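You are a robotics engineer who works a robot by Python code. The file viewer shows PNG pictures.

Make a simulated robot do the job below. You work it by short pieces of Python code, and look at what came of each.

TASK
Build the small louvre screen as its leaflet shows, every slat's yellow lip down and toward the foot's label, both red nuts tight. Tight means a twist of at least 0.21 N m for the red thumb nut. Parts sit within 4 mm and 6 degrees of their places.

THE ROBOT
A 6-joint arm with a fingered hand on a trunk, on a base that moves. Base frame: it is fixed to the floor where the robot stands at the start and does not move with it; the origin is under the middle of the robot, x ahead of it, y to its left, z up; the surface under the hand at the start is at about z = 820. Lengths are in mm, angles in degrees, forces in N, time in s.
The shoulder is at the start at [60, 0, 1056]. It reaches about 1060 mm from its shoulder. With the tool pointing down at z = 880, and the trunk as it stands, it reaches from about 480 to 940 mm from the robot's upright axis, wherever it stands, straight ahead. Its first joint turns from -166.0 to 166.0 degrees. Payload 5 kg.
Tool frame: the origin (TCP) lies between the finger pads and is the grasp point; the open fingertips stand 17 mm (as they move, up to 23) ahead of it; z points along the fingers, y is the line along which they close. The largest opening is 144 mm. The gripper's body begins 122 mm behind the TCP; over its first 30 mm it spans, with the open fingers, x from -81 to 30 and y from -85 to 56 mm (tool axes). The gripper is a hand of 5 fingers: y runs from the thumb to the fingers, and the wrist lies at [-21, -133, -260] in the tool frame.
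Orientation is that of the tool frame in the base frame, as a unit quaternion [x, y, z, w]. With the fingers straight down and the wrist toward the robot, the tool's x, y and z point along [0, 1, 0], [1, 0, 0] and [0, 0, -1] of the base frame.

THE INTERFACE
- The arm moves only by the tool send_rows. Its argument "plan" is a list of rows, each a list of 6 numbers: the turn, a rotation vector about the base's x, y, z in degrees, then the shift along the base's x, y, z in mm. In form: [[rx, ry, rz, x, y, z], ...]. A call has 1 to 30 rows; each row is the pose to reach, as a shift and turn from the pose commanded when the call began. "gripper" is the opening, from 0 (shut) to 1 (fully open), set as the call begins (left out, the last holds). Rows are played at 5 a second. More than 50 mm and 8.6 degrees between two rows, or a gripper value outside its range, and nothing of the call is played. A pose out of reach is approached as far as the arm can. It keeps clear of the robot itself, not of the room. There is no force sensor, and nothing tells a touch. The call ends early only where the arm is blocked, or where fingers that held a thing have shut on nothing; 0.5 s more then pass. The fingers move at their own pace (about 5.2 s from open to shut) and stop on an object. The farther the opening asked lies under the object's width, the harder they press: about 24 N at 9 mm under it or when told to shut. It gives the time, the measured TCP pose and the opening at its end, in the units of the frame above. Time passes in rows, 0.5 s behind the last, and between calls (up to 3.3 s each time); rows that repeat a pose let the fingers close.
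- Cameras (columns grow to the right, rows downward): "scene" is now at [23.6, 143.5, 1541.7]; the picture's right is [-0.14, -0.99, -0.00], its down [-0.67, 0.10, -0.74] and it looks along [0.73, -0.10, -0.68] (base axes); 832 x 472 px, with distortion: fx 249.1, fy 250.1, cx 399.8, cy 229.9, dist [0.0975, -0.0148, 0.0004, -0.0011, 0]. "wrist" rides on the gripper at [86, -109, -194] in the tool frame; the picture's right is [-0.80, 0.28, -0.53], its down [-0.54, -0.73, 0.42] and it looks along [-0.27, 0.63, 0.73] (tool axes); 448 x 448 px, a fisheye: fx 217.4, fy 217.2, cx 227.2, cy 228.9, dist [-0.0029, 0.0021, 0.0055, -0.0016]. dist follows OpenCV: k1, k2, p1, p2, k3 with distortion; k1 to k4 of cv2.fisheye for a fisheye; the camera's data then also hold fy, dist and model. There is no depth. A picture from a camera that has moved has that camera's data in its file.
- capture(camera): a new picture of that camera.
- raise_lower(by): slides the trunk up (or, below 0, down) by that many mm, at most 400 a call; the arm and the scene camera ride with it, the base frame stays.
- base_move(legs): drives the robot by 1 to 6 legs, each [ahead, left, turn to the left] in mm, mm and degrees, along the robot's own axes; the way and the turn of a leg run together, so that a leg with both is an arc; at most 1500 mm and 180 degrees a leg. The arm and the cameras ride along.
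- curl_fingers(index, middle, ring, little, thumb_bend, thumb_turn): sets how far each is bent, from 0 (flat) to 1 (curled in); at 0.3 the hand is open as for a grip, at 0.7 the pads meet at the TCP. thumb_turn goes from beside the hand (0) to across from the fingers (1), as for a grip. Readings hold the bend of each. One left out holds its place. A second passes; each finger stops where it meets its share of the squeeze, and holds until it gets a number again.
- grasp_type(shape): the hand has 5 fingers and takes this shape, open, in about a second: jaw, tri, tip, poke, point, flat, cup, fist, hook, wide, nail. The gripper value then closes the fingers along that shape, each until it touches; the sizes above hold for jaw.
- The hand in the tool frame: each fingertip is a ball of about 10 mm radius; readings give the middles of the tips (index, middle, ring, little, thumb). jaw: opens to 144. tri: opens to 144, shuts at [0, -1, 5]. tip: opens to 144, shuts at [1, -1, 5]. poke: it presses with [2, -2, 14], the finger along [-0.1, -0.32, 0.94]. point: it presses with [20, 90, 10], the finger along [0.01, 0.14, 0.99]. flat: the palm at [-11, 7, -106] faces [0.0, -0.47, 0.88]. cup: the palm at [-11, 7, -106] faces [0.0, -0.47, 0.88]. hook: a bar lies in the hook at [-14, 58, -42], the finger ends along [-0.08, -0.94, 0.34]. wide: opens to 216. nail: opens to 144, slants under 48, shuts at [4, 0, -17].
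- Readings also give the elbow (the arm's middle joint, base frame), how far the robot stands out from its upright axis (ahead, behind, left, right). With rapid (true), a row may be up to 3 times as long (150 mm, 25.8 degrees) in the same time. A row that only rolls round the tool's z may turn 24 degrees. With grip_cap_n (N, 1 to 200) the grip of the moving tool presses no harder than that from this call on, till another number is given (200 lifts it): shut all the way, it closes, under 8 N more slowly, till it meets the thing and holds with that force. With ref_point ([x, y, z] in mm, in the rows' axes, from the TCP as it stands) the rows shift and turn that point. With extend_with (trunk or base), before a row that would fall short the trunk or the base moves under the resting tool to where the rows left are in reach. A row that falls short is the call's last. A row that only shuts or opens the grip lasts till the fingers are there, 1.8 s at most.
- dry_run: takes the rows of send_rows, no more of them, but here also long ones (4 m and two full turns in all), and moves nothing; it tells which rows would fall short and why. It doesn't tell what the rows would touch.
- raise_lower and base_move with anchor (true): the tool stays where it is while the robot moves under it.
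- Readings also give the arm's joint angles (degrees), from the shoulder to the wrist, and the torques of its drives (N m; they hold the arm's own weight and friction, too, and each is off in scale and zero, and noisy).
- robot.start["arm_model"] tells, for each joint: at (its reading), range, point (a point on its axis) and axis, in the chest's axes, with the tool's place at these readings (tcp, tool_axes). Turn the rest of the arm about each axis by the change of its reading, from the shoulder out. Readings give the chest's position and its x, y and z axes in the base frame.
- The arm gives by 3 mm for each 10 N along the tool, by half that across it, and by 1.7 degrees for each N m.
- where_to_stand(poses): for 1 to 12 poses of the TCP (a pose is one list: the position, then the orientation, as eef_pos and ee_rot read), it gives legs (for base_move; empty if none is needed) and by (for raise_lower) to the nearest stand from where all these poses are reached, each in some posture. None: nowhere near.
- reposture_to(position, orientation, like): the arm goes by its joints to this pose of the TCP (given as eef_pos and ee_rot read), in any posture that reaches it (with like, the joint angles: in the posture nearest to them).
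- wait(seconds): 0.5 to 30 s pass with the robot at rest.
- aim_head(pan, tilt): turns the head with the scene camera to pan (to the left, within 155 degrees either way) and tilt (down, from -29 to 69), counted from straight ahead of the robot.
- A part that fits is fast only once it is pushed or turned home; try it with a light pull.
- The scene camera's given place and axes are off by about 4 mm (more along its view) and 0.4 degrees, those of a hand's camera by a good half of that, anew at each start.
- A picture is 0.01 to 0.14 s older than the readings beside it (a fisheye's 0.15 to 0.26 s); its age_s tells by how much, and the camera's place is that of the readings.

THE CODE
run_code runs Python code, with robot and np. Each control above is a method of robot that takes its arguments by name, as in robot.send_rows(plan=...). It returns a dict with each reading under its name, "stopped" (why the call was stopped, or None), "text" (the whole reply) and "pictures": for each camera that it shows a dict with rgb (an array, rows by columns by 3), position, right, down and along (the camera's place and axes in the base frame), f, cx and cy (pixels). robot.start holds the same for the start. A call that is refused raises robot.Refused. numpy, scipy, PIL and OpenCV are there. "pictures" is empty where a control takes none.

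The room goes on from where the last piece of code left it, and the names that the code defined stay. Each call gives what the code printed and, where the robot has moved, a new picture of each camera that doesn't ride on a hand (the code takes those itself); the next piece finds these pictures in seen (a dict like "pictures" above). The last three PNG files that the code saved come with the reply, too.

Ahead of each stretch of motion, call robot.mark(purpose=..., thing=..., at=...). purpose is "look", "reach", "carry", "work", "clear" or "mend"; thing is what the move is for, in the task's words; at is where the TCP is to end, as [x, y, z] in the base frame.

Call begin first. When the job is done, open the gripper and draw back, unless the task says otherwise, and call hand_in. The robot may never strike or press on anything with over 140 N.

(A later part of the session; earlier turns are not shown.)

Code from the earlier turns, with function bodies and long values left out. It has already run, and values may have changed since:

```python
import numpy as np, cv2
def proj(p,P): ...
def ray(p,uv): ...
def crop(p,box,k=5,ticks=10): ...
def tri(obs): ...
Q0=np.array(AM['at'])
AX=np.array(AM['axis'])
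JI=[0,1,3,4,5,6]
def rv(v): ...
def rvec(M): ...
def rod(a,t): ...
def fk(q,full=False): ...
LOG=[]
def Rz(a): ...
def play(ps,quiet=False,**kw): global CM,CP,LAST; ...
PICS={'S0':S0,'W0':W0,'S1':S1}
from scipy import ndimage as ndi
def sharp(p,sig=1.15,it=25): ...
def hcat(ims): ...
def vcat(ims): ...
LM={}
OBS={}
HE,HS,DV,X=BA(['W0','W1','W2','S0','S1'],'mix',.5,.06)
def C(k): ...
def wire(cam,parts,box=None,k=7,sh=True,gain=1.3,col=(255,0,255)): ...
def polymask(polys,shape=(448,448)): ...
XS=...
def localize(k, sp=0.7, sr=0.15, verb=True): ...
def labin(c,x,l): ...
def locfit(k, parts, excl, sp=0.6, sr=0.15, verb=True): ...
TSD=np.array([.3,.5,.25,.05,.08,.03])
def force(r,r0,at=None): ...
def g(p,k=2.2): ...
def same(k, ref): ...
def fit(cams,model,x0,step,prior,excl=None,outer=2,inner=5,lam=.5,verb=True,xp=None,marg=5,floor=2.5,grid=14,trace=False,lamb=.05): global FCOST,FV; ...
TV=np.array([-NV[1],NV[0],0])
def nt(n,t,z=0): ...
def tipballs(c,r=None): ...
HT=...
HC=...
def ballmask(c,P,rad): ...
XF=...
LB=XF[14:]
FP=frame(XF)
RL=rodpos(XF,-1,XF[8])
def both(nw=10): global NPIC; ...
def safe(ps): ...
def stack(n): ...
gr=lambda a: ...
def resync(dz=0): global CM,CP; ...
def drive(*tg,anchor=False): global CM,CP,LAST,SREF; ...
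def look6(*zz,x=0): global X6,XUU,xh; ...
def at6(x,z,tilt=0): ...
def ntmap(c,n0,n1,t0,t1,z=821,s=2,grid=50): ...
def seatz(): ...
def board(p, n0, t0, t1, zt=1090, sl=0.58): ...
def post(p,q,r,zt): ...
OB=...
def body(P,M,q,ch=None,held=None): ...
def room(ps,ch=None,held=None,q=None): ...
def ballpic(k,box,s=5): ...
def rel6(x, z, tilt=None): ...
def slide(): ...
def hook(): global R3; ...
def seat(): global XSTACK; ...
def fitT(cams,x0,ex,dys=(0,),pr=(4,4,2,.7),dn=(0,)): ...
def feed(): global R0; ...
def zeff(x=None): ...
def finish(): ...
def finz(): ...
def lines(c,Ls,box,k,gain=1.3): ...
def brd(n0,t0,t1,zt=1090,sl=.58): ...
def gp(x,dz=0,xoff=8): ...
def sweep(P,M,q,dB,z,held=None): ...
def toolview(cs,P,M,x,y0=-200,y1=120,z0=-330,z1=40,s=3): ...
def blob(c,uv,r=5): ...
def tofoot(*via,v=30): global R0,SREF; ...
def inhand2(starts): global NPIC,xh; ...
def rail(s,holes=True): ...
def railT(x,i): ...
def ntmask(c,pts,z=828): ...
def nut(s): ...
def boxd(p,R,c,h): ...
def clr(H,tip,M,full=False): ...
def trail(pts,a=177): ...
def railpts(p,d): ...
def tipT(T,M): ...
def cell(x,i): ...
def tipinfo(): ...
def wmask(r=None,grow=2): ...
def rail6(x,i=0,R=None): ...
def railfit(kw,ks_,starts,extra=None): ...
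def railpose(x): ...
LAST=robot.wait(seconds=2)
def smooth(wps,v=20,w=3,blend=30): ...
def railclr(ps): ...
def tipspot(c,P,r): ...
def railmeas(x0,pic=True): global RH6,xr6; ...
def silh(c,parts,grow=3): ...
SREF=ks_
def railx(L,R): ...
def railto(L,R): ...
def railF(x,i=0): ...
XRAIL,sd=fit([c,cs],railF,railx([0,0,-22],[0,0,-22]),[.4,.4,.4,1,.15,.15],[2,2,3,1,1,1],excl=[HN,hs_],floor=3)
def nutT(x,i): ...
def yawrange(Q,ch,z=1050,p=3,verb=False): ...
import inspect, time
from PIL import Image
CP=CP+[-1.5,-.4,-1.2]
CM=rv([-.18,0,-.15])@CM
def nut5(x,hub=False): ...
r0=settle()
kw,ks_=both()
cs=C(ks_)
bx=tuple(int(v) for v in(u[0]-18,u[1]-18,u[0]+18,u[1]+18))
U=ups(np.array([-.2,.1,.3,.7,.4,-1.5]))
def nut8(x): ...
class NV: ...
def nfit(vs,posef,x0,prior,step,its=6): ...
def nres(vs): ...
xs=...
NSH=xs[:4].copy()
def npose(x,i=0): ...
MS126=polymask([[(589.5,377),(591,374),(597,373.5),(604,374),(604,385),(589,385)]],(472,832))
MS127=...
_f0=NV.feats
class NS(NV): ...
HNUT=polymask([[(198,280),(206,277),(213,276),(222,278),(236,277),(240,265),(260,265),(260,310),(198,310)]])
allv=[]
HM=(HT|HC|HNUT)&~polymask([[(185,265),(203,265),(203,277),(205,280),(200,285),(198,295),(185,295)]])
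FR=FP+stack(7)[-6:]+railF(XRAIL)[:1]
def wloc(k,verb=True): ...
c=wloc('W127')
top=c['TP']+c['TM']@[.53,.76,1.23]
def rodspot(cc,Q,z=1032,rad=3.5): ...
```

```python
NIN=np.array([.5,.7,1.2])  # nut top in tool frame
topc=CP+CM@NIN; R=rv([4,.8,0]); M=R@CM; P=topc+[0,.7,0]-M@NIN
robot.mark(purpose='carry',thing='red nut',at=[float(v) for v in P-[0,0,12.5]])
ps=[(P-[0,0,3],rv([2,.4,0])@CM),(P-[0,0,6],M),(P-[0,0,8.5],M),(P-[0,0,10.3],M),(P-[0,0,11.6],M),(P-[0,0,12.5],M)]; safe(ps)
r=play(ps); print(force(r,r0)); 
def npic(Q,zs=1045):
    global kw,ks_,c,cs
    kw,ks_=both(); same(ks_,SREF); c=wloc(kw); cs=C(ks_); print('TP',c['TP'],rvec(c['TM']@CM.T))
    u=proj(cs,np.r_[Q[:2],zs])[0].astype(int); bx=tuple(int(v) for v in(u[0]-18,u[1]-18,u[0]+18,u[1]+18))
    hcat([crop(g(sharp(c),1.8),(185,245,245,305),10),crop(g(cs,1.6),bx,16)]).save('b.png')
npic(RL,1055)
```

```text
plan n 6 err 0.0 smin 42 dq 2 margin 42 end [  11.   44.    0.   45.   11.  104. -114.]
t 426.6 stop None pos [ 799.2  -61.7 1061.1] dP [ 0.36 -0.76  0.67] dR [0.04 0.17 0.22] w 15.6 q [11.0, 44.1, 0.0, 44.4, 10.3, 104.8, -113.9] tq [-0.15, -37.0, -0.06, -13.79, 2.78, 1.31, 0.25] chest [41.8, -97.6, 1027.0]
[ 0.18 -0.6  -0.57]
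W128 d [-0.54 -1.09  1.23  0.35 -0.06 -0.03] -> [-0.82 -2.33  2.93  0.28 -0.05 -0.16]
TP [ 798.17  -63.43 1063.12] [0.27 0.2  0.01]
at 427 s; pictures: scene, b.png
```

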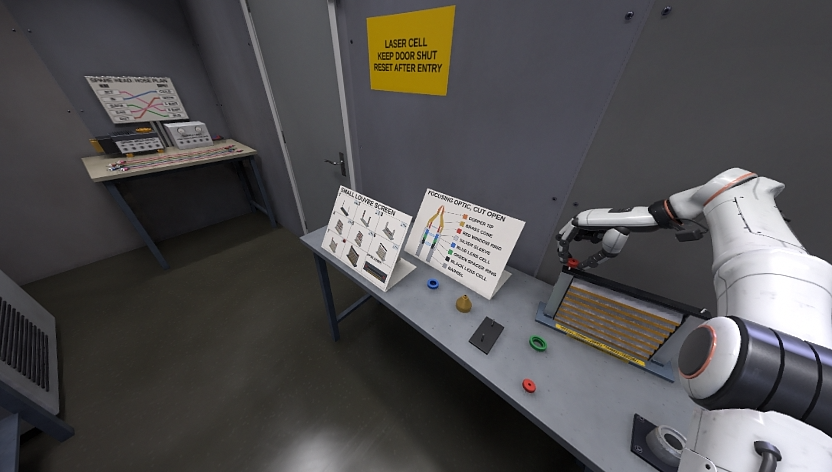

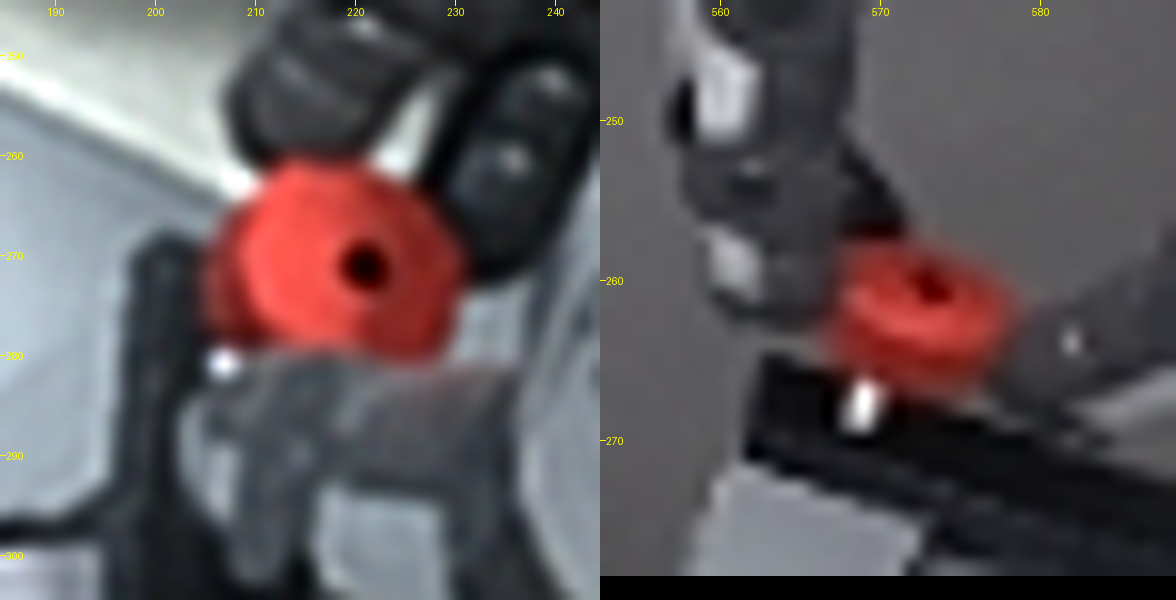

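```python
def nmeas(Q,shx=(),tilt=True,scene=True,R=18):
    global NIN,NTOP
    P=c['TP']+c['TM']@NIN; v=NS(c,P-[0,0,6],HNUT,R=R,grid=3); v.shx=list(shx); pr=[3,3,0]+[6*tilt]*2; st=[.05,.05,.05,.3,.3]
    xx,sd,e=nfit([v],npose,np.r_[P,0,0],pr,st,6); NIN=(xx[:3]-c['TP'])@c['TM']; NTOP=xx[:3]; print('wrist off',xx[:2]-Q[:2],'z',xx[2].round(1),'tilt',xx[3:],sd[3:],'e',round(e,1),'NIN',NIN); vs=[v]
    if scene:
        tb=tipballs(c); ex=ballmask(cs,[tb[0],tb[0]+[0,0,20]],[11,11])|ballmask(cs,[tb[4],tb[4]+c['TM']@[0,-20,-15]],[12,12])
        v2=NS(cs,P-[0,0,6],ex,R=R,grid=3); v2.shx=[]; x2,sd,e=nfit([v2],npose,np.r_[P,0,0],pr,st,6); print('scene off',x2[:2]-Q[:2],'tilt',x2[3:],sd[3:],'e',round(e,1)); vs.append(v2)
        print('both',tri([c,cs],[proj(c,xx[:3])[0],proj(cs,x2[:3])[0]]))
    nres(vs).save('a.png')
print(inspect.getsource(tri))
nmeas(RL)
```

```text
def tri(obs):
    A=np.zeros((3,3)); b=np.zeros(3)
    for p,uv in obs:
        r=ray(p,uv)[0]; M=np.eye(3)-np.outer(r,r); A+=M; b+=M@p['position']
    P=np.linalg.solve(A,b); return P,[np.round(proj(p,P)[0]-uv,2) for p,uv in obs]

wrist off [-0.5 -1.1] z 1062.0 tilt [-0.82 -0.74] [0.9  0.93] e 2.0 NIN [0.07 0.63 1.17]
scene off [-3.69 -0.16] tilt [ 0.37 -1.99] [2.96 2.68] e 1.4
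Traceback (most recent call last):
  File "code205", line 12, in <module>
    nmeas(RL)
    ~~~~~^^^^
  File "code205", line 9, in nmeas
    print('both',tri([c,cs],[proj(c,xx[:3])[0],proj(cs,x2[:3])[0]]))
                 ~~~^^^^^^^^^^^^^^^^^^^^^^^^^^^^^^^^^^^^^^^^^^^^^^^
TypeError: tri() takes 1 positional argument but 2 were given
at 427 s; pictures: none, as the robot has not moved
```

```python
src=inspect.getsource(nmeas).replace("print('both',tri([c,cs],[proj(c,xx[:3])[0],proj(cs,x2[:3])[0]]))","T=tri([(c,proj(c,xx[:3])),(cs,proj(cs,x2[:3]))]); print('both',T[0]-np.r_[Q[:2],0],T[1],'in hand',(T[0]-c['TP'])@c['TM'])")
NMSRC=src; exec(src); nmeas(RL)
print(rodspot(c,RL,1029),rodspot(cs,RL,1033,2.2))
c,cs=C('W127'),C('S127'); nmeas(RL,shx=[218.5,220,221.5]); c,cs=C(kw),C(ks_)
xr,sd=fit([cs],lambda x,i:railF(x),XRAIL,[.4,.4,.4,1,.15,.15],[3,3,0,0,0,0],excl=[ballmask(cs,[np.r_[RL[:2],1056]+[0,-30,0],np.r_[RL[:2],1056]+[0,10,0]],[17,17])])
hcat([wire(c,railF(XRAIL)+[U[4]],box=(185,245,245,305),k=10,gain=1.8),wire(cs,railF(XRAIL)+[U[4]],box=bx,k=16,gain=1.6)]).save('b.png')
```

```text
wrist off [-0.48 -1.1 ] z 1062.0 tilt [-0.82 -0.81] [0.94 0.91] e 2.0 NIN [0.05 0.65 1.17]
scene off [-3.64 -0.14] tilt [-0.16 -1.79] [2.9  2.52] e 1.4
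both [   0.18   -0.6  1060.14] [array([[-0.39,  0.34]]), array([[-0.09, -0.2 ]])] in hand [-0.47  1.12  3.11]
(array([-0.65,  0.76]), -0.1124066889756333) (array([0.21, 0.98]), 0.02346554097527025)
wrist off [-0.   -0.56] z 1073.7 tilt [-3.68 -3.37] [1.34 1.02] e 1.2 NIN [0.54 0.72 1.18]
scene off [-1.81  0.42] tilt [-0.17 -2.05] [3.56 2.42] e 1.2
both [   0.78   -0.03 1072.25] [array([[-0.11,  0.1 ]]), array([[-0.03, -0.06]])] in hand [-0.02  1.4   2.68]
x [ 785.9  -185.85 1019.52    2.84   -0.05   -5.73] 
sd [0.12 0.22 0.   0.   0.   0.  ] 
last 0.1 cost 3800.3 [4.0]
at 427 s; pictures: a.png, b.png
```

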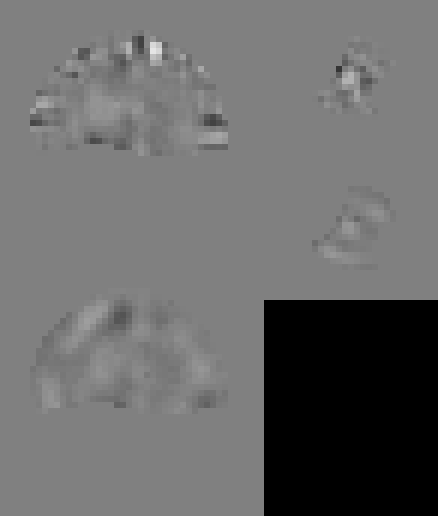

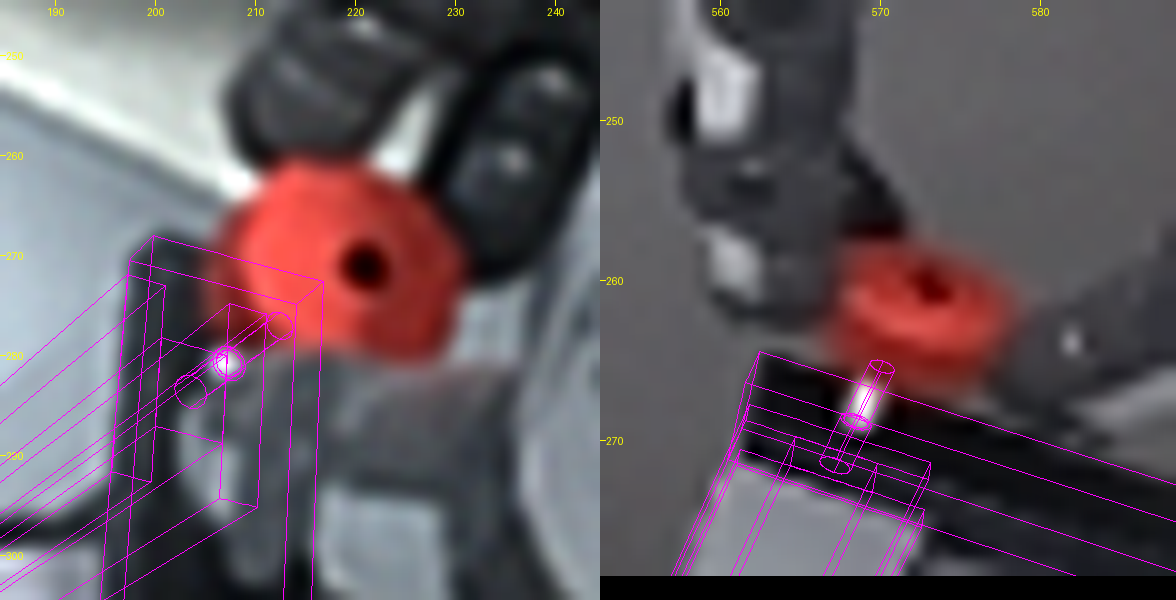

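```python
P=CP+[-.1,.7,0]
robot.mark(purpose='carry',thing='red nut',at=[float(v) for v in P-[0,0,3.5]])
ps=[(P-[0,0,.8],CM),(P-[0,0,2.2],CM),(P-[0,0,3.5],CM)]; safe(ps)
r=play(ps); print(force(r,r0)); npic(RL,1055); nmeas(RL)
```

```text
plan n 3 err 0.0 smin 44 dq 1 margin 43 end [  11.   44.    0.   46.   11.  103. -114.]
t 427.5 stop None pos [ 797.8  -61.3 1055.4] dP [-0.94 -1.06 -1.53] dR [-0.07  0.19  0.1 ] w 15.6 q [11.0, 43.8, 0.0, 45.3, 10.7, 104.0, -114.0] tq [-0.95, -37.38, 0.15, -13.89, 3.03, 1.51, 0.21] chest [41.8, -97.7, 1027.0]
[-0.05 -1.53 -0.75]
W129 d [-0.35 -1.    1.17  0.33 -0.05 -0.06] -> [-0.32 -2.52  3.07  0.26 -0.08 -0.3 ]
TP [ 798.3   -63.14 1059.45] [ 0.22  0.17 -0.04]
wrist off [-0.55 -1.07] z 1058.4 tilt [-1.47 -0.97] [0.98 1.01] e 2.1 NIN [0.16 0.34 1.12]
scene off [-3.94  0.69] tilt [-0.17 -2.45] [3.08 2.13] e 1.2
both [   0.71   -0.05 1055.78] [array([[-0.28,  0.24]]), array([[-0.07, -0.14]])] in hand [-0.78  1.42  3.83]
at 428 s; pictures: scene, b.png, a.png
```

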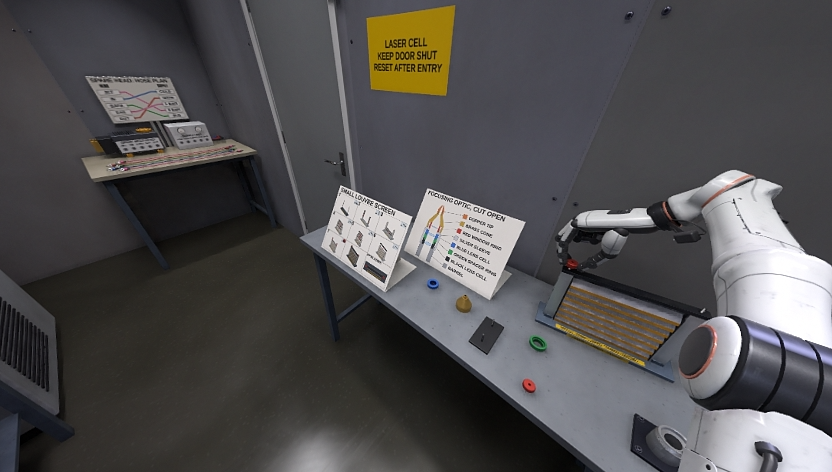

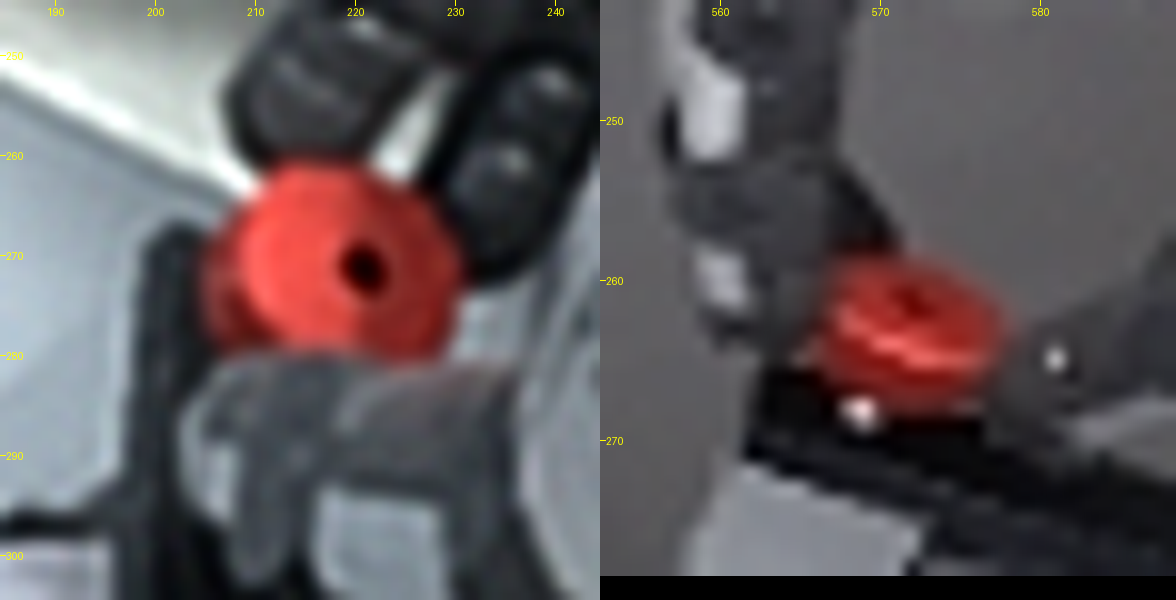

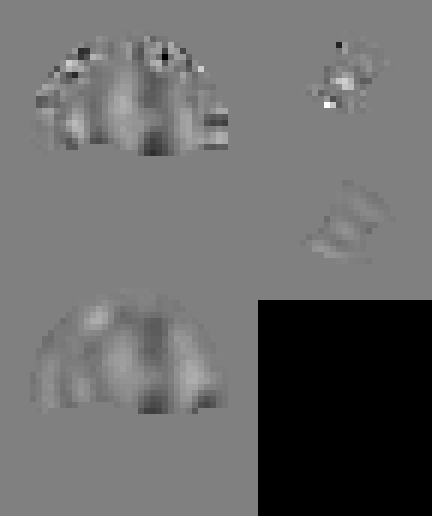

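```python
P=CP+[0,-.1,0]
robot.mark(purpose='carry',thing='red nut',at=[float(v) for v in P-[0,0,3.5]])
ps=[(P-[0,0,1.2],CM),(P-[0,0,2.5],CM),(P-[0,0,3.5],CM)]; safe(ps)
r=play(ps); print(force(r,r0)); npic(RL,1050); nmeas(RL)
```

```text
plan n 3 err 0.0 smin 45 dq 1 margin 44 end [  11.   43.    0.   46.   11.  103. -114.]
t 428.2 stop None pos [ 798.6  -61.  1053.4] dP [-0.14 -0.66 -0.03] dR [0.06 0.29 0.11] w 15.7 q [11.0, 43.7, 0.0, 45.9, 10.9, 103.6, -114.0] tq [-0.92, -37.39, 0.18, -13.44, 3.05, 1.63, 0.26] chest [41.9, -97.7, 1027.0]
[ 0.59 -1.79 -0.55]
W130 d [-0.44 -0.84  1.64  0.29 -0.07 -0.07] -> [-0.65 -2.66  3.64  0.2  -0.07 -0.25]
TP [ 798.16  -63.04 1057.2 ] [ 0.3   0.19 -0.03]
wrist off [-0.61 -1.16] z 1056.1 tilt [-1.53 -0.44] [0.99 0.91] e 2.3 NIN [0.02 0.18 1.1 ]
scene off [-4.21  0.48] tilt [ 1.56 -2.34] [2.59 1.88] e 1.5
both [   0.55   -0.22 1053.54] [array([[-0.34,  0.3 ]]), array([[-0.08, -0.18]])] in hand [-0.86  1.15  3.78]
at 428 s; pictures: scene, b.png, a.png
```

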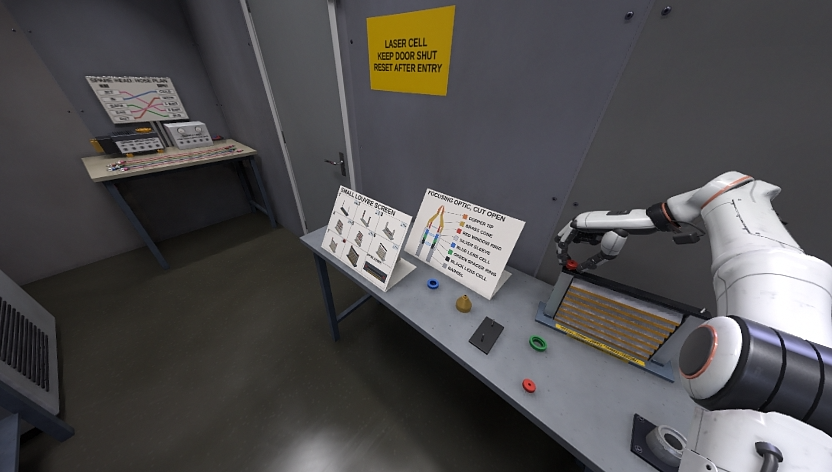

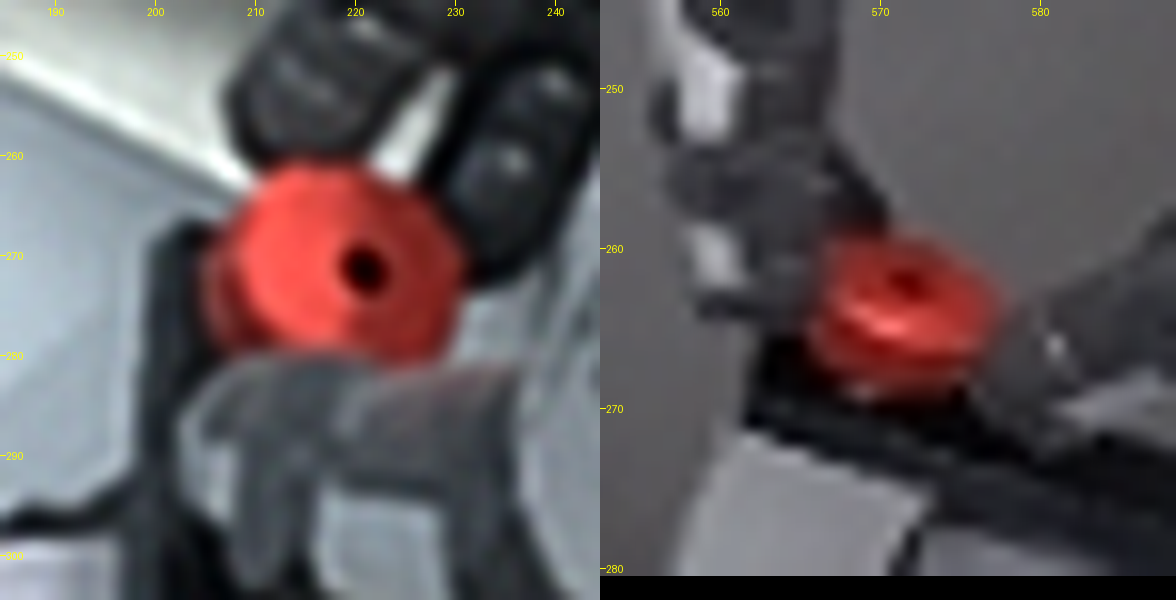

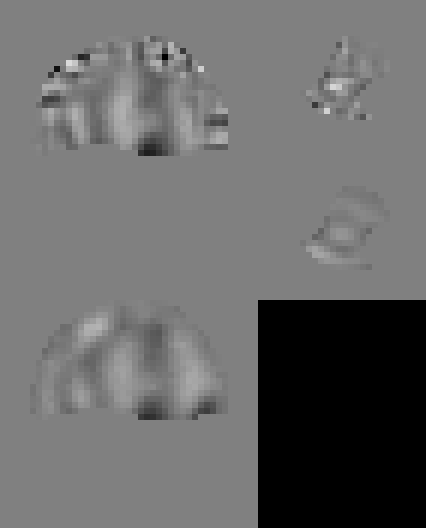

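```python
P=CP+[.1,-.5,0]
robot.mark(purpose='carry',thing='red nut',at=[float(v) for v in P-[0,0,4]])
ps=[(P-[0,0,1.4],CM),(P-[0,0,2.8],CM),(P-[0,0,4],CM)]; safe(ps)
r=play(ps); print(force(r,r0)); npic(RL,1050); nmeas(RL)
```

```text
plan n 3 err 0.0 smin 46 dq 1 margin 45 end [  11.   43.    0.   47.   12.  102. -114.]
t 429.0 stop None pos [ 799.   -61.3 1050.8] dP [ 0.16 -0.46  1.37] dR [-0.16  0.32  0.22] w 14.5 q [11.0, 43.7, 0.0, 46.2, 11.0, 103.2, -114.1] tq [-1.1, -34.83, -0.03, -12.07, 2.52, 1.62, 0.29] chest [41.7, -97.6, 1027.1]
[ 1.8  -2.    2.63]
W131 d [-0.64 -1.43  1.81  0.51 -0.08 -0.04] -> [-0.84 -3.04  3.68  0.41 -0.07 -0.21]
TP [ 798.24  -63.79 1053.95] [ 0.34  0.18 -0.01]
wrist off [-0.1  -1.38] z 1052.9 tilt [-4.74  0.96] [1.03 1.  ] e 2.1 NIN [-0.21  0.83  1.16]
scene off [-3.02  0.46] tilt [0.67 0.25] [2.9  1.87] e 1.5
both [   1.21   -0.28 1050.4 ] [array([[-0.19,  0.16]]), array([[-0.04, -0.1 ]])] in hand [-1.18  2.01  3.77]
at 429 s; pictures: scene, b.png, a.png
```

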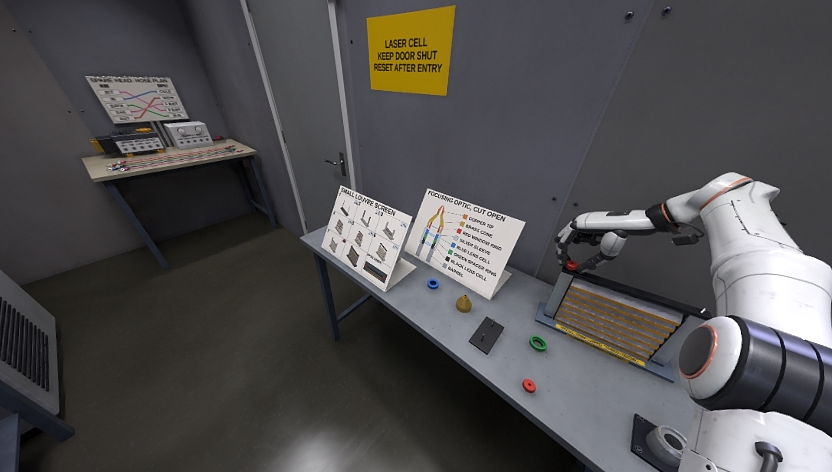

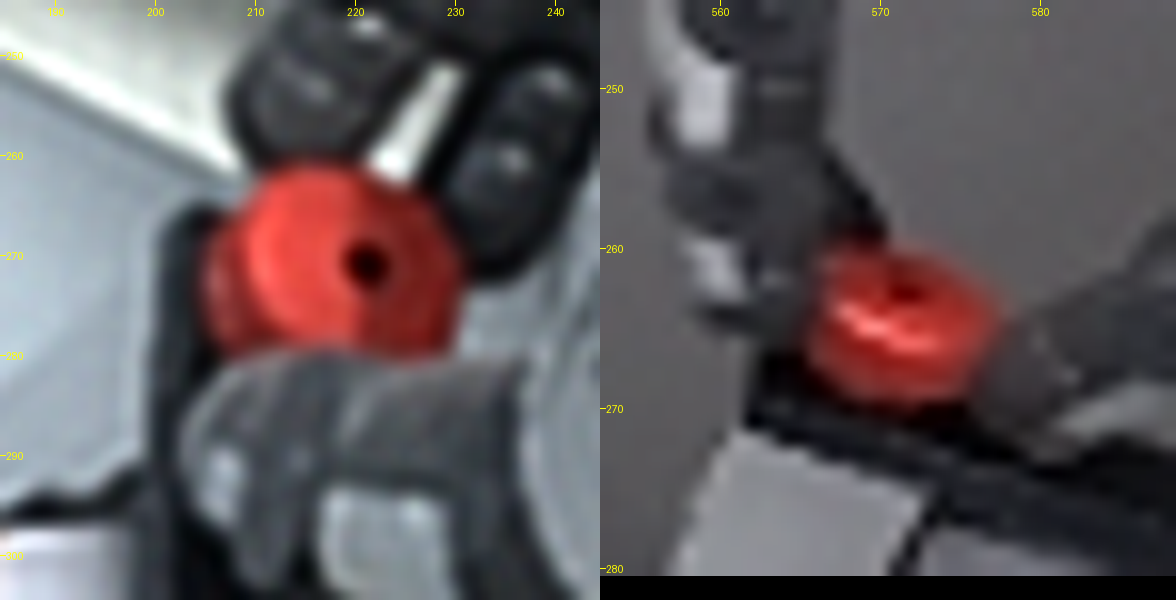

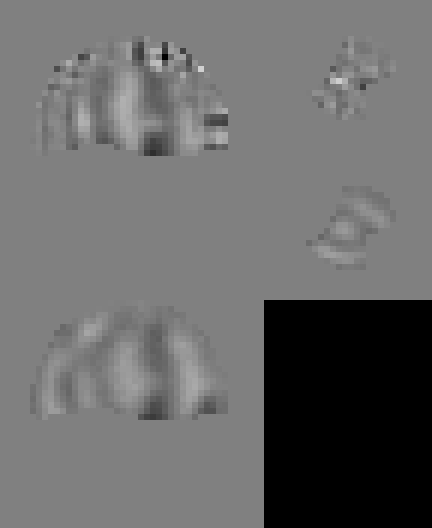

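```python
print(JI,TSD,len(LOG))
RS=[r for _,_,r in LOG]+[p['r'] for p in PICS.values() if 'r' in p and 'joint torques' in p['r']]
RS=list({r['time_s']:r for r in RS}.values()); RS.sort(key=lambda r:r['time_s']); print(len(RS))
q=np.array(LAST['joint angles']); P,M,pts,axs=fk(q,True); print(axs, np.cross(axs,P-pts), axs[-1]@M)
```

```text
[0, 1, 3, 4, 5, 6] [0.3  0.5  0.25 0.05 0.08 0.03] 179
269
[[ 0.   -0.   -1.  ]
 [ 0.19  0.98 -0.  ]
 [ 0.19  0.98 -0.  ]
 [ 0.98 -0.19  0.  ]
 [ 0.65  0.74  0.17]
 [ 0.21  0.66 -0.73]] [[  31.92 -696.83    0.22]
 [  25.45   -5.12 -677.86]
 [-199.05   38.6  -405.23]
 [  45.99  238.29  164.36]
 [-206.3   162.85   86.32]
 [ -41.21   31.5    16.55]] [0.  0.6 0.8]
at 429 s; pictures: none, as the robot has not moved
```

```python
def gfeat(q):
    R=np.eye(3); Rs=[]; ax=[]
    for j in JI: ax.append(R@AX[j]); R=R@rod(AX[j],np.radians(q[j]-Q0[j])); Rs.append(R)
    return [np.r_[1,np.concatenate([np.cross([0,0,1.],ax[j])@Rs[k] for k in range(j,6)])] for j in range(6)]
Fs=[gfeat(np.array(r['joint angles'])) for r in RS]; Tq=np.array([r['joint torques'] for r in RS])[:,JI]; w=np.ones(len(RS))
for it in range(15):
    GC=[]; E=[]
    for j in range(6):
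        A=np.array([f[j] for f in Fs]); co=np.linalg.solve(A.T@(w[:,None]*A)+1e-4*np.eye(A.shape[1]),A.T@(w*Tq[:,j])); GC.append(co); E.append(Tq[:,j]-A@co)
    E=np.array(E).T; GS=1.48*np.median(abs(E),0); w=1/(1+(((E/GS)**2).mean(1)/3)**2)
print(GS,(w>.5).sum())
def tres(r): return np.array(r['joint torques'])[JI]-np.array([f@co for f,co in zip(gfeat(np.array(r['joint angles'])),GC)])
def wrench(r,at=(0,1,6),verb=True):
    # force (N) and moment (N m) on the hand at a tool point, base axes
    q=np.array(r['joint angles']); P,M,pts,axs=fk(q,True); Rc=np.array(r['chest axes']).T; p=P+M@np.array(at,float)
    J=-np.c_[np.cross(axs,p-pts)/1000,axs]/GS[:,None]; H=J.T@J+np.diag(1/np.array([20,20,20,.03,.03,1.])**2); x=np.linalg.solve(H,J.T@(tres(r)/GS))
    if verb: print('F',(Rc@x[:3]).round(1),'twist',x[5].round(2),'+-',np.sqrt(np.linalg.inv(H)[5,5]).round(2),'res',tres(r))
    return np.r_[Rc@x[:3],x[5]]
for r in RS[-14:]: print(r['time_s'],end=' '); wrench(r)
```

```text
[0.39 0.74 0.48 0.1  0.15 0.05] 196
409.5 F [-1.9 -0.9  7.8] twist 0.03 +- 0.07 res [-0.79  5.43  3.47  0.06  0.44  0.02]
410.0 F [-1.  -0.3  6.8] twist -0.02 +- 0.07 res [-0.14  5.01  3.11 -0.04  0.49 -0.07]
410.7 F [-0.2  0.   1.3] twist 0.04 +- 0.07 res [-0.3   1.4   0.14 -0.12  0.15  0.03]
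413.4 F [-0.   0.3  0.9] twist -0.02 +- 0.08 res [-0.03  1.1   0.   -0.18  0.1  -0.04]
414.8 F [-0.3 -0.   1.3] twist 0.01 +- 0.08 res [-0.12  0.75  0.55 -0.07  0.08  0.  ]
418.5 F [ 0.5  0.1 -0.3] twist -0.02 +- 0.07 res [ 0.26 -0.19  0.42 -0.01  0.05 -0.03]
419.0 F [ 1.   0.5 -0.8] twist 0.02 +- 0.07 res [ 0.29 -0.24 -0.03 -0.1   0.01  0.02]
420.1 F [-1.1 -0.1  3.9] twist -0.02 +- 0.07 res [-0.06  2.35  0.82 -0.23 -0.28 -0.08]
424.6 F [ 0.1  0.1 -0.2] twist 0.04 +- 0.08 res [ 0.22  0.02 -0.01 -0.    0.01  0.03]
425.1 F [-0.1 -0.3  0.7] twist 0.04 +- 0.08 res [-0.03  0.16  0.72  0.01 -0.05  0.02]
426.6 F [-0.4 -0.7  0.8] twist 0.07 +- 0.08 res [-0.23  1.08  0.25  0.08 -0.01  0.04]
427.5 F [-0.3 -1.6  0.5] twist -0.04 +- 0.08 res [-1.03  0.62  0.17  0.33  0.19  0.  ]
428.2 F [ 0.3 -1.7  0.6] twist 0.0 +- 0.08 res [-1.    0.59  0.64  0.35  0.3   0.05]
429.0 F [ 1.3 -2.   3.9] twist 0.04 +- 0.08 res [-1.18  3.15  2.02 -0.17  0.3   0.08]
at 429 s; pictures: none, as the robot has not moved
```

```python
NC=np.array([0,1.2,7.])
def yawof(M=None): M=CM if M is None else M; return np.degrees(np.arctan2(M[1,1],M[0,1]))
def turnps(da,d=(0,0,0),step=8,zf=(0,1),ease=True):
    A=CP+CM@NC; n=int(np.ceil(abs(da)/step+(1 if ease else 0))); wt=np.ones(n)
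    if ease and n>2: wt[0]=wt[-1]=.5
    out=[]
    for f in np.cumsum(wt)/wt.sum():
        M=Rz(da*f)@CM; out.append((A+np.array(d)*[f,f,np.clip((f-zf[0])/(zf[1]-zf[0]),0,1)]-M@NC,M))
    return out
def st(r=None):
    r=r or LAST; print('yaw',yawof().round(1),'axis',CP+CM@NC); return wrench(r)
ps=turnps(-45,(0,-.9,-1.5),zf=(.6,1)); safe(ps); room(ps)
robot.mark(purpose='work',thing='red nut',at=[float(v) for v in ps[-1][0]])
r=play(ps); st(); npic(RL,1050); nmeas(RL)
```

```text
plan n 7 err 0.0 smin 51 dq 10 margin 50 end [  6.  20.   0.  83.  20.  51. -61.]
Traceback (most recent call last):
  File "code212", line 13, in <module>
    ps=turnps(-45,(0,-.9,-1.5),zf=(.6,1)); safe(ps); room(ps)
                                                     ~~~~^^^^
  File "code116", line 20, in room
    d=f(B[:,:3])-B[:,3]; j=int(d.argmin())
      ~^^^^^^^^^
  File "code133", line 1, in <lambda>
    OB['lou']=lambda p:board(p,490,600,1027,1087,.57); OB['foc']=lambda p:board(p,722,297,722,1089); OB['wall']=lambda p:953-p[:,:2]@NV[:2]
                                                                          ~~~~~^^^^^^^^^^^^^^^^^^^^
  File "code116", line 5, in board
    n=p[:,:2]@NV[:2]; t=p[:,:2]@TV[:2]; u=np.array([sl,1])/np.hypot(sl,1); d=np.c_[n-n0,p[:,2]-820]; s=np.clip(d@u,0,(zt-820)/u[1])
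              ~~^^^^
TypeError: type 'NV' is not subscriptable
at 429 s; pictures: scene
```

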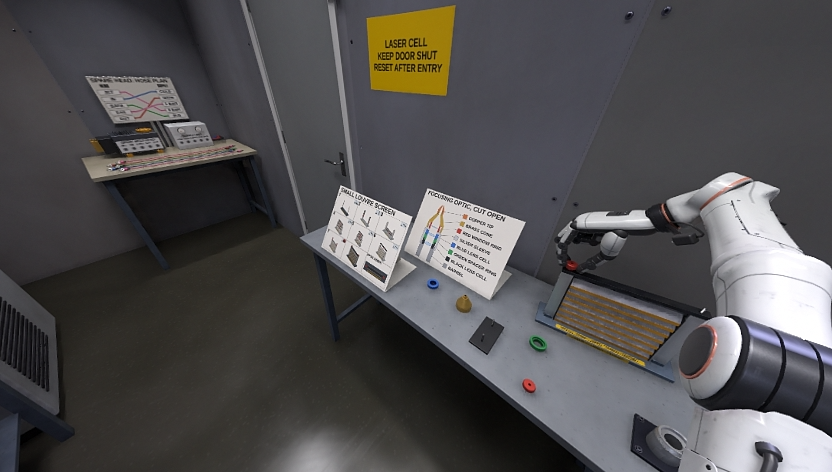

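```python
NVc=NV; NV=np.array([TV[1],-TV[0],0.]); print(NV,TV,nt(462,0,820))
import types
def names(co):
    s=set(co.co_names)
    for k in co.co_consts:
        if isinstance(k,types.CodeType): s|=names(k)
    return s
new={'NS','NC','HM','FR','RS','GS','GC','E','L','R','U','P1','P2','Fs','Tq','st','w','G','M','T','N2','NIN','NSH','HSH','src','xs','xr','xg','xh','vs','bx','s','f','x','P','P0','M1','r','q','k','v','e','a','D','A','co','it','j','b1','names','new','t0','sd','pts','axs','ex'}
for n,fn in list(globals().items())+list(OB.items()):
    if isinstance(fn,types.FunctionType) and fn.__code__.co_filename.startswith('code') and int(fn.__code__.co_filename[4:])<183:
        z_=names(fn.__code__)&new
        if z_: print(n,z_)
room(ps)
```

```text
[ 0.97 -0.24  0.  ] [0.24 0.97 0.  ] [ 448.08 -112.55  820.  ]
proj {'T'}
jac {'T'}
ik {'T'}
path {'T'}
rows {'T'}
show {'T'}
hcat {'new'}
vcat {'new'}
campose {'T'}
BA {'x', 'T'}
toolcam {'T'}
xf {'T'}
fit {'L', 'T', 'w'}
lab {'T'}
corr {'T'}
handmask {'T'}
localize {'x'}
upmeas {'T', 'HM'}
labin {'T'}
locfit {'T'}
force {'T'}
chest {'T'}
ikw {'T'}
tipballs {'T'}
rel {'T'}
tool_for {'T'}
handS {'T'}
fromhand {'T'}
ends {'T'}
mslat {'NS', 'xh'}
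refit {'NS'}
ff {'T'}
track6 {'xh'}
armpts {'T'}
grasp_slat {'xh'}
inhand {'xh'}
over {'xh'}
lower {'NS', 'xh'}
tipd {'P0'}
drive {'T'}
clearance {'T', 'xh'}
seatz {'NS'}
look6 {'xh'}
body {'T'}
inhand2 {'xh'}
clr {'T'}
railfit {'T'}
smooth {'T'}
railclr {'T'}
railmeas {'T'}
{'foc': (111, 0, 6), 'wall': (76, 0, 10), 'upL': (6, 0, 2), 'scr': (14, 6, 2)}
at 429 s; pictures: none, as the robot has not moved
```

```python
robot.mark(purpose='work',thing='red nut',at=[float(v) for v in ps[-1][0]])
r=play(ps); st(); npic(RL,1050); nmeas(RL)
Image.fromarray(c['rgb']).resize((896,896),Image.LANCZOS).save('a.png')
```

```text
t 430.7 stop None pos [ 798.1  -62.8 1049.9] dP [ 0.51 -1.94  1.97] dR [ 0.3  -0.24  0.35] w 15.8 q [6.6, 20.0, 0.0, 82.9, 20.7, 51.3, -62.4] tq [-1.71, -28.07, -0.02, -13.7, 1.73, -0.18, 0.29] chest [41.4, -96.0, 1027.5]
yaw 24.8 axis [ 799.27  -59.79 1041.12]
F [-0.6 -2.6  4.6] twist 0.03 +- 0.08 res [-1.78  3.27  2.24  0.07  0.54  0.08]
W132 d [0.74 1.33 0.7  0.4  0.05 1.44] -> [-0.94 -0.21  0.6   0.17  0.27  1.58]
TP [ 797.8   -61.97 1051.12] [0.49 0.12 1.89]
wrist off [ 0.66 -0.06] z 1050.1 tilt [-1.68 -0.95] [1.03 0.98] e 1.2 NIN [-0.5   1.53  1.23]
scene off [ 2.19 -0.58] tilt [-2.16 -1.23] [2.48 1.65] e 1.7
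both [  -1.03    0.07 1052.12] [array([[-0.01, -0.06]]), array([[0.02, 0.02]])] in hand [ 0.48  0.32 -0.95]
at 431 s; pictures: scene, b.png, a.png
```

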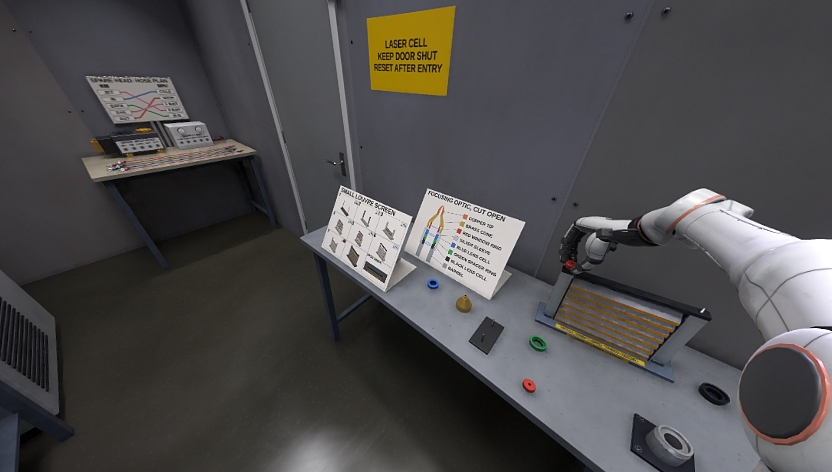

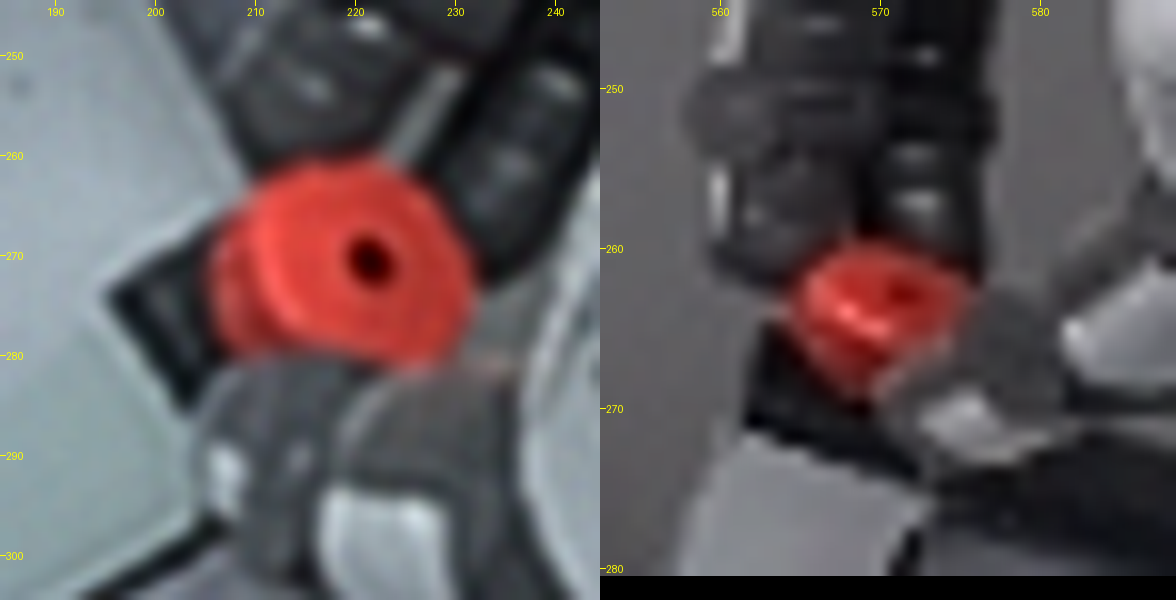

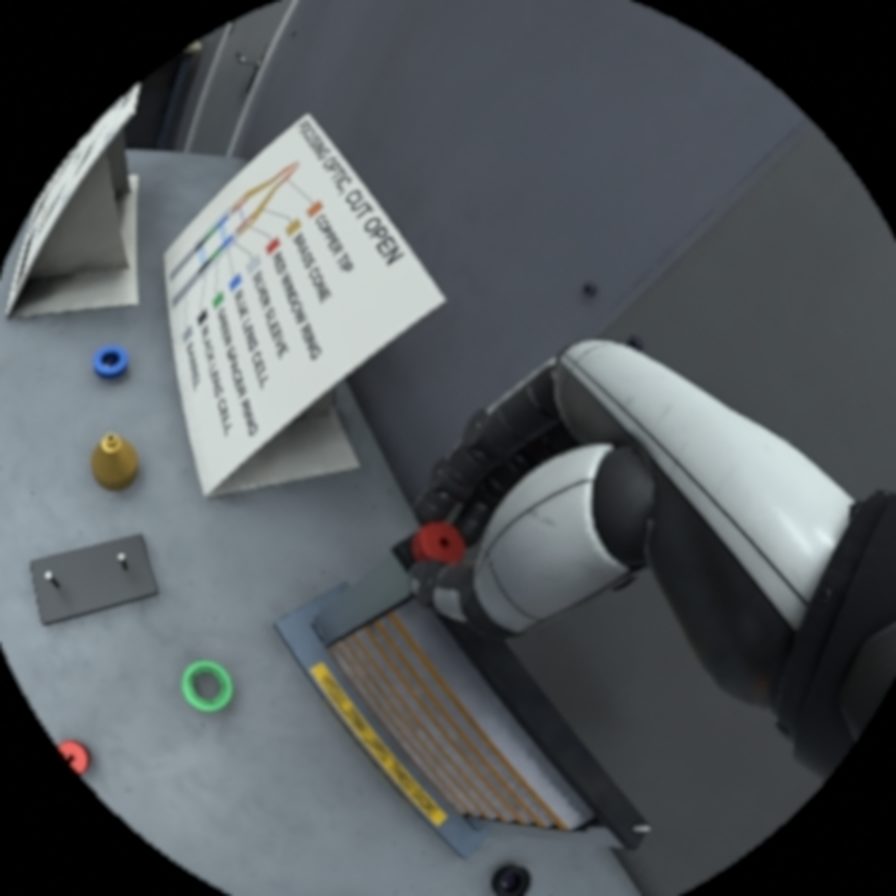

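```python
bxs=(525,250,725,390)
a0,a1=C('S132')['rgb'].astype(float),C('S126')['rgb'].astype(float); a2=C('S123')['rgb'].astype(float); a3=C('S131')['rgb'].astype(float)
df=lambda a,b:crop(dict(rgb=np.clip(128+(a-b*np.median(a[340:400,480:560]/b[340:400,480:560]))*3,0,255).astype(np.uint8)),bxs,4)
vcat([hcat([df(a0,a1),df(a0,a2)]),hcat([df(a3,a2),crop(g(cs,1.5),bxs,4)])]).save('b.png')
print(XF,XS)
```

```text
code215:4: RuntimeWarning: invalid value encountered in divide
  df=lambda a,b:crop(dict(rgb=np.clip(128+(a-b*np.median(a[340:400,480:560]/b[340:400,480:560]))*3,0,255).astype(np.uint8)),bxs,4)
code215:4: RuntimeWarning: invalid value encountered in cast
  df=lambda a,b:crop(dict(rgb=np.clip(128+(a-b*np.median(a[340:400,480:560]/b[340:400,480:560]))*3,0,255).astype(np.uint8)),bxs,4)
code215:4: RuntimeWarning: divide by zero encountered in divide
  df=lambda a,b:crop(dict(rgb=np.clip(128+(a-b*np.median(a[340:400,480:560]/b[340:400,480:560]))*3,0,255).astype(np.uint8)),bxs,4)
[ 786.5  -185.63  833.49   -5.67  249.36  308.9    90.26    9.39  207.88    2.36   12.23   22.59   10.73    0.04    0.18  -33.85  201.31   15.78] [630.12  96.48 827.92 -13.73  27.59  20.34 184.46   9.48   7.61  69.84  59.19 118.07   7.29]
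at 431 s; pictures: b.png
```

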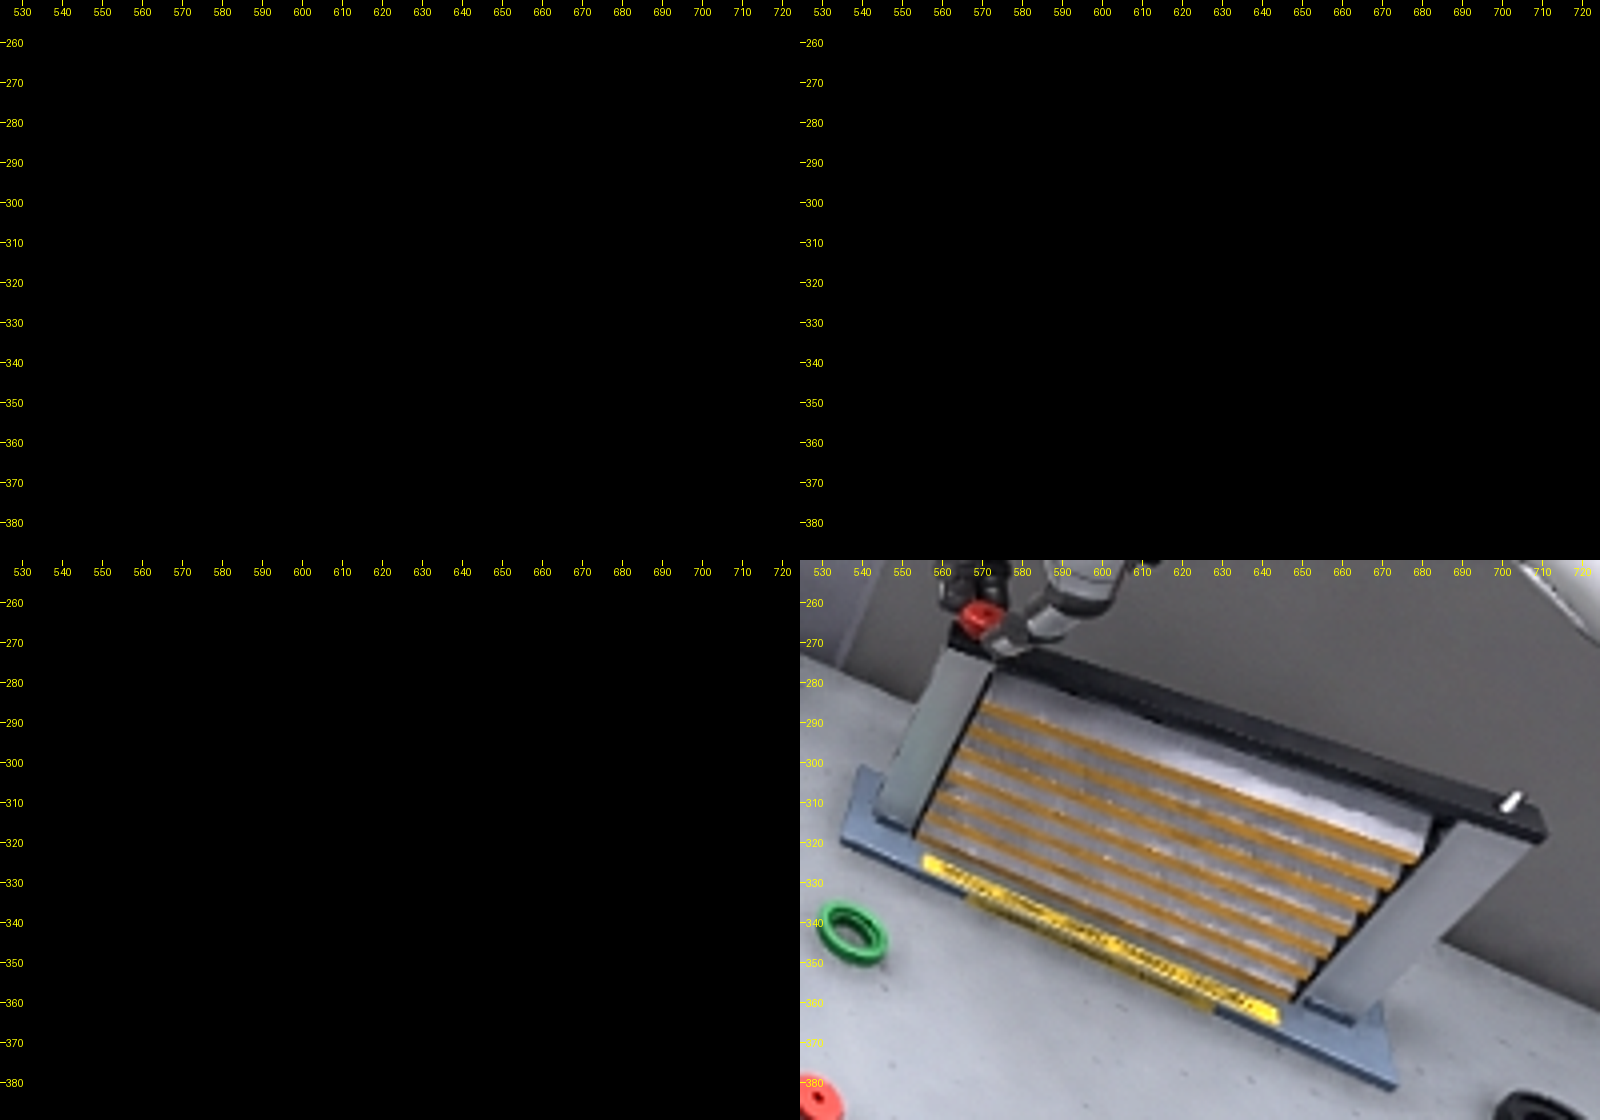

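```python
df=lambda a,b:crop(dict(rgb=np.clip(128+(a-b*np.median((a+1)[340:400,480:560]/(b+1)[340:400,480:560]))*3,0,255).astype(np.uint8)),bxs,4)
vcat([hcat([df(a0,a1),df(a0,a2)]),hcat([df(a3,a2),wire(cs,FP+railF(XRAIL),box=bxs,k=4)])]).save('b.png')
p_=robot.capture(camera='wrist')['pictures']['wrist']; print(p_['age_s'],np.abs(p_['rgb'].astype(float)-c['rgb']).mean(),c['sd'])
del DV['W132']; localize('W132'); print({n:np.round(uv-proj(C('W132'),LM[n]['P'])[0],1) for n,uv in OBS['W132'].items()})
wire(C('W132'),FP+railF(XRAIL),box=(120,250,340,448),k=5).save('a.png')
```

```text
0.175 6.654099237351191 2.9707452100614975
W132 [-1.68 -1.54 -0.1  -0.23  0.22  0.14] 1 rms 0.0945
{'scr1': array([3.1, 2.5]), 'green': array([ 0. , -0.1])}
at 431 s; pictures: b.png, a.png
```

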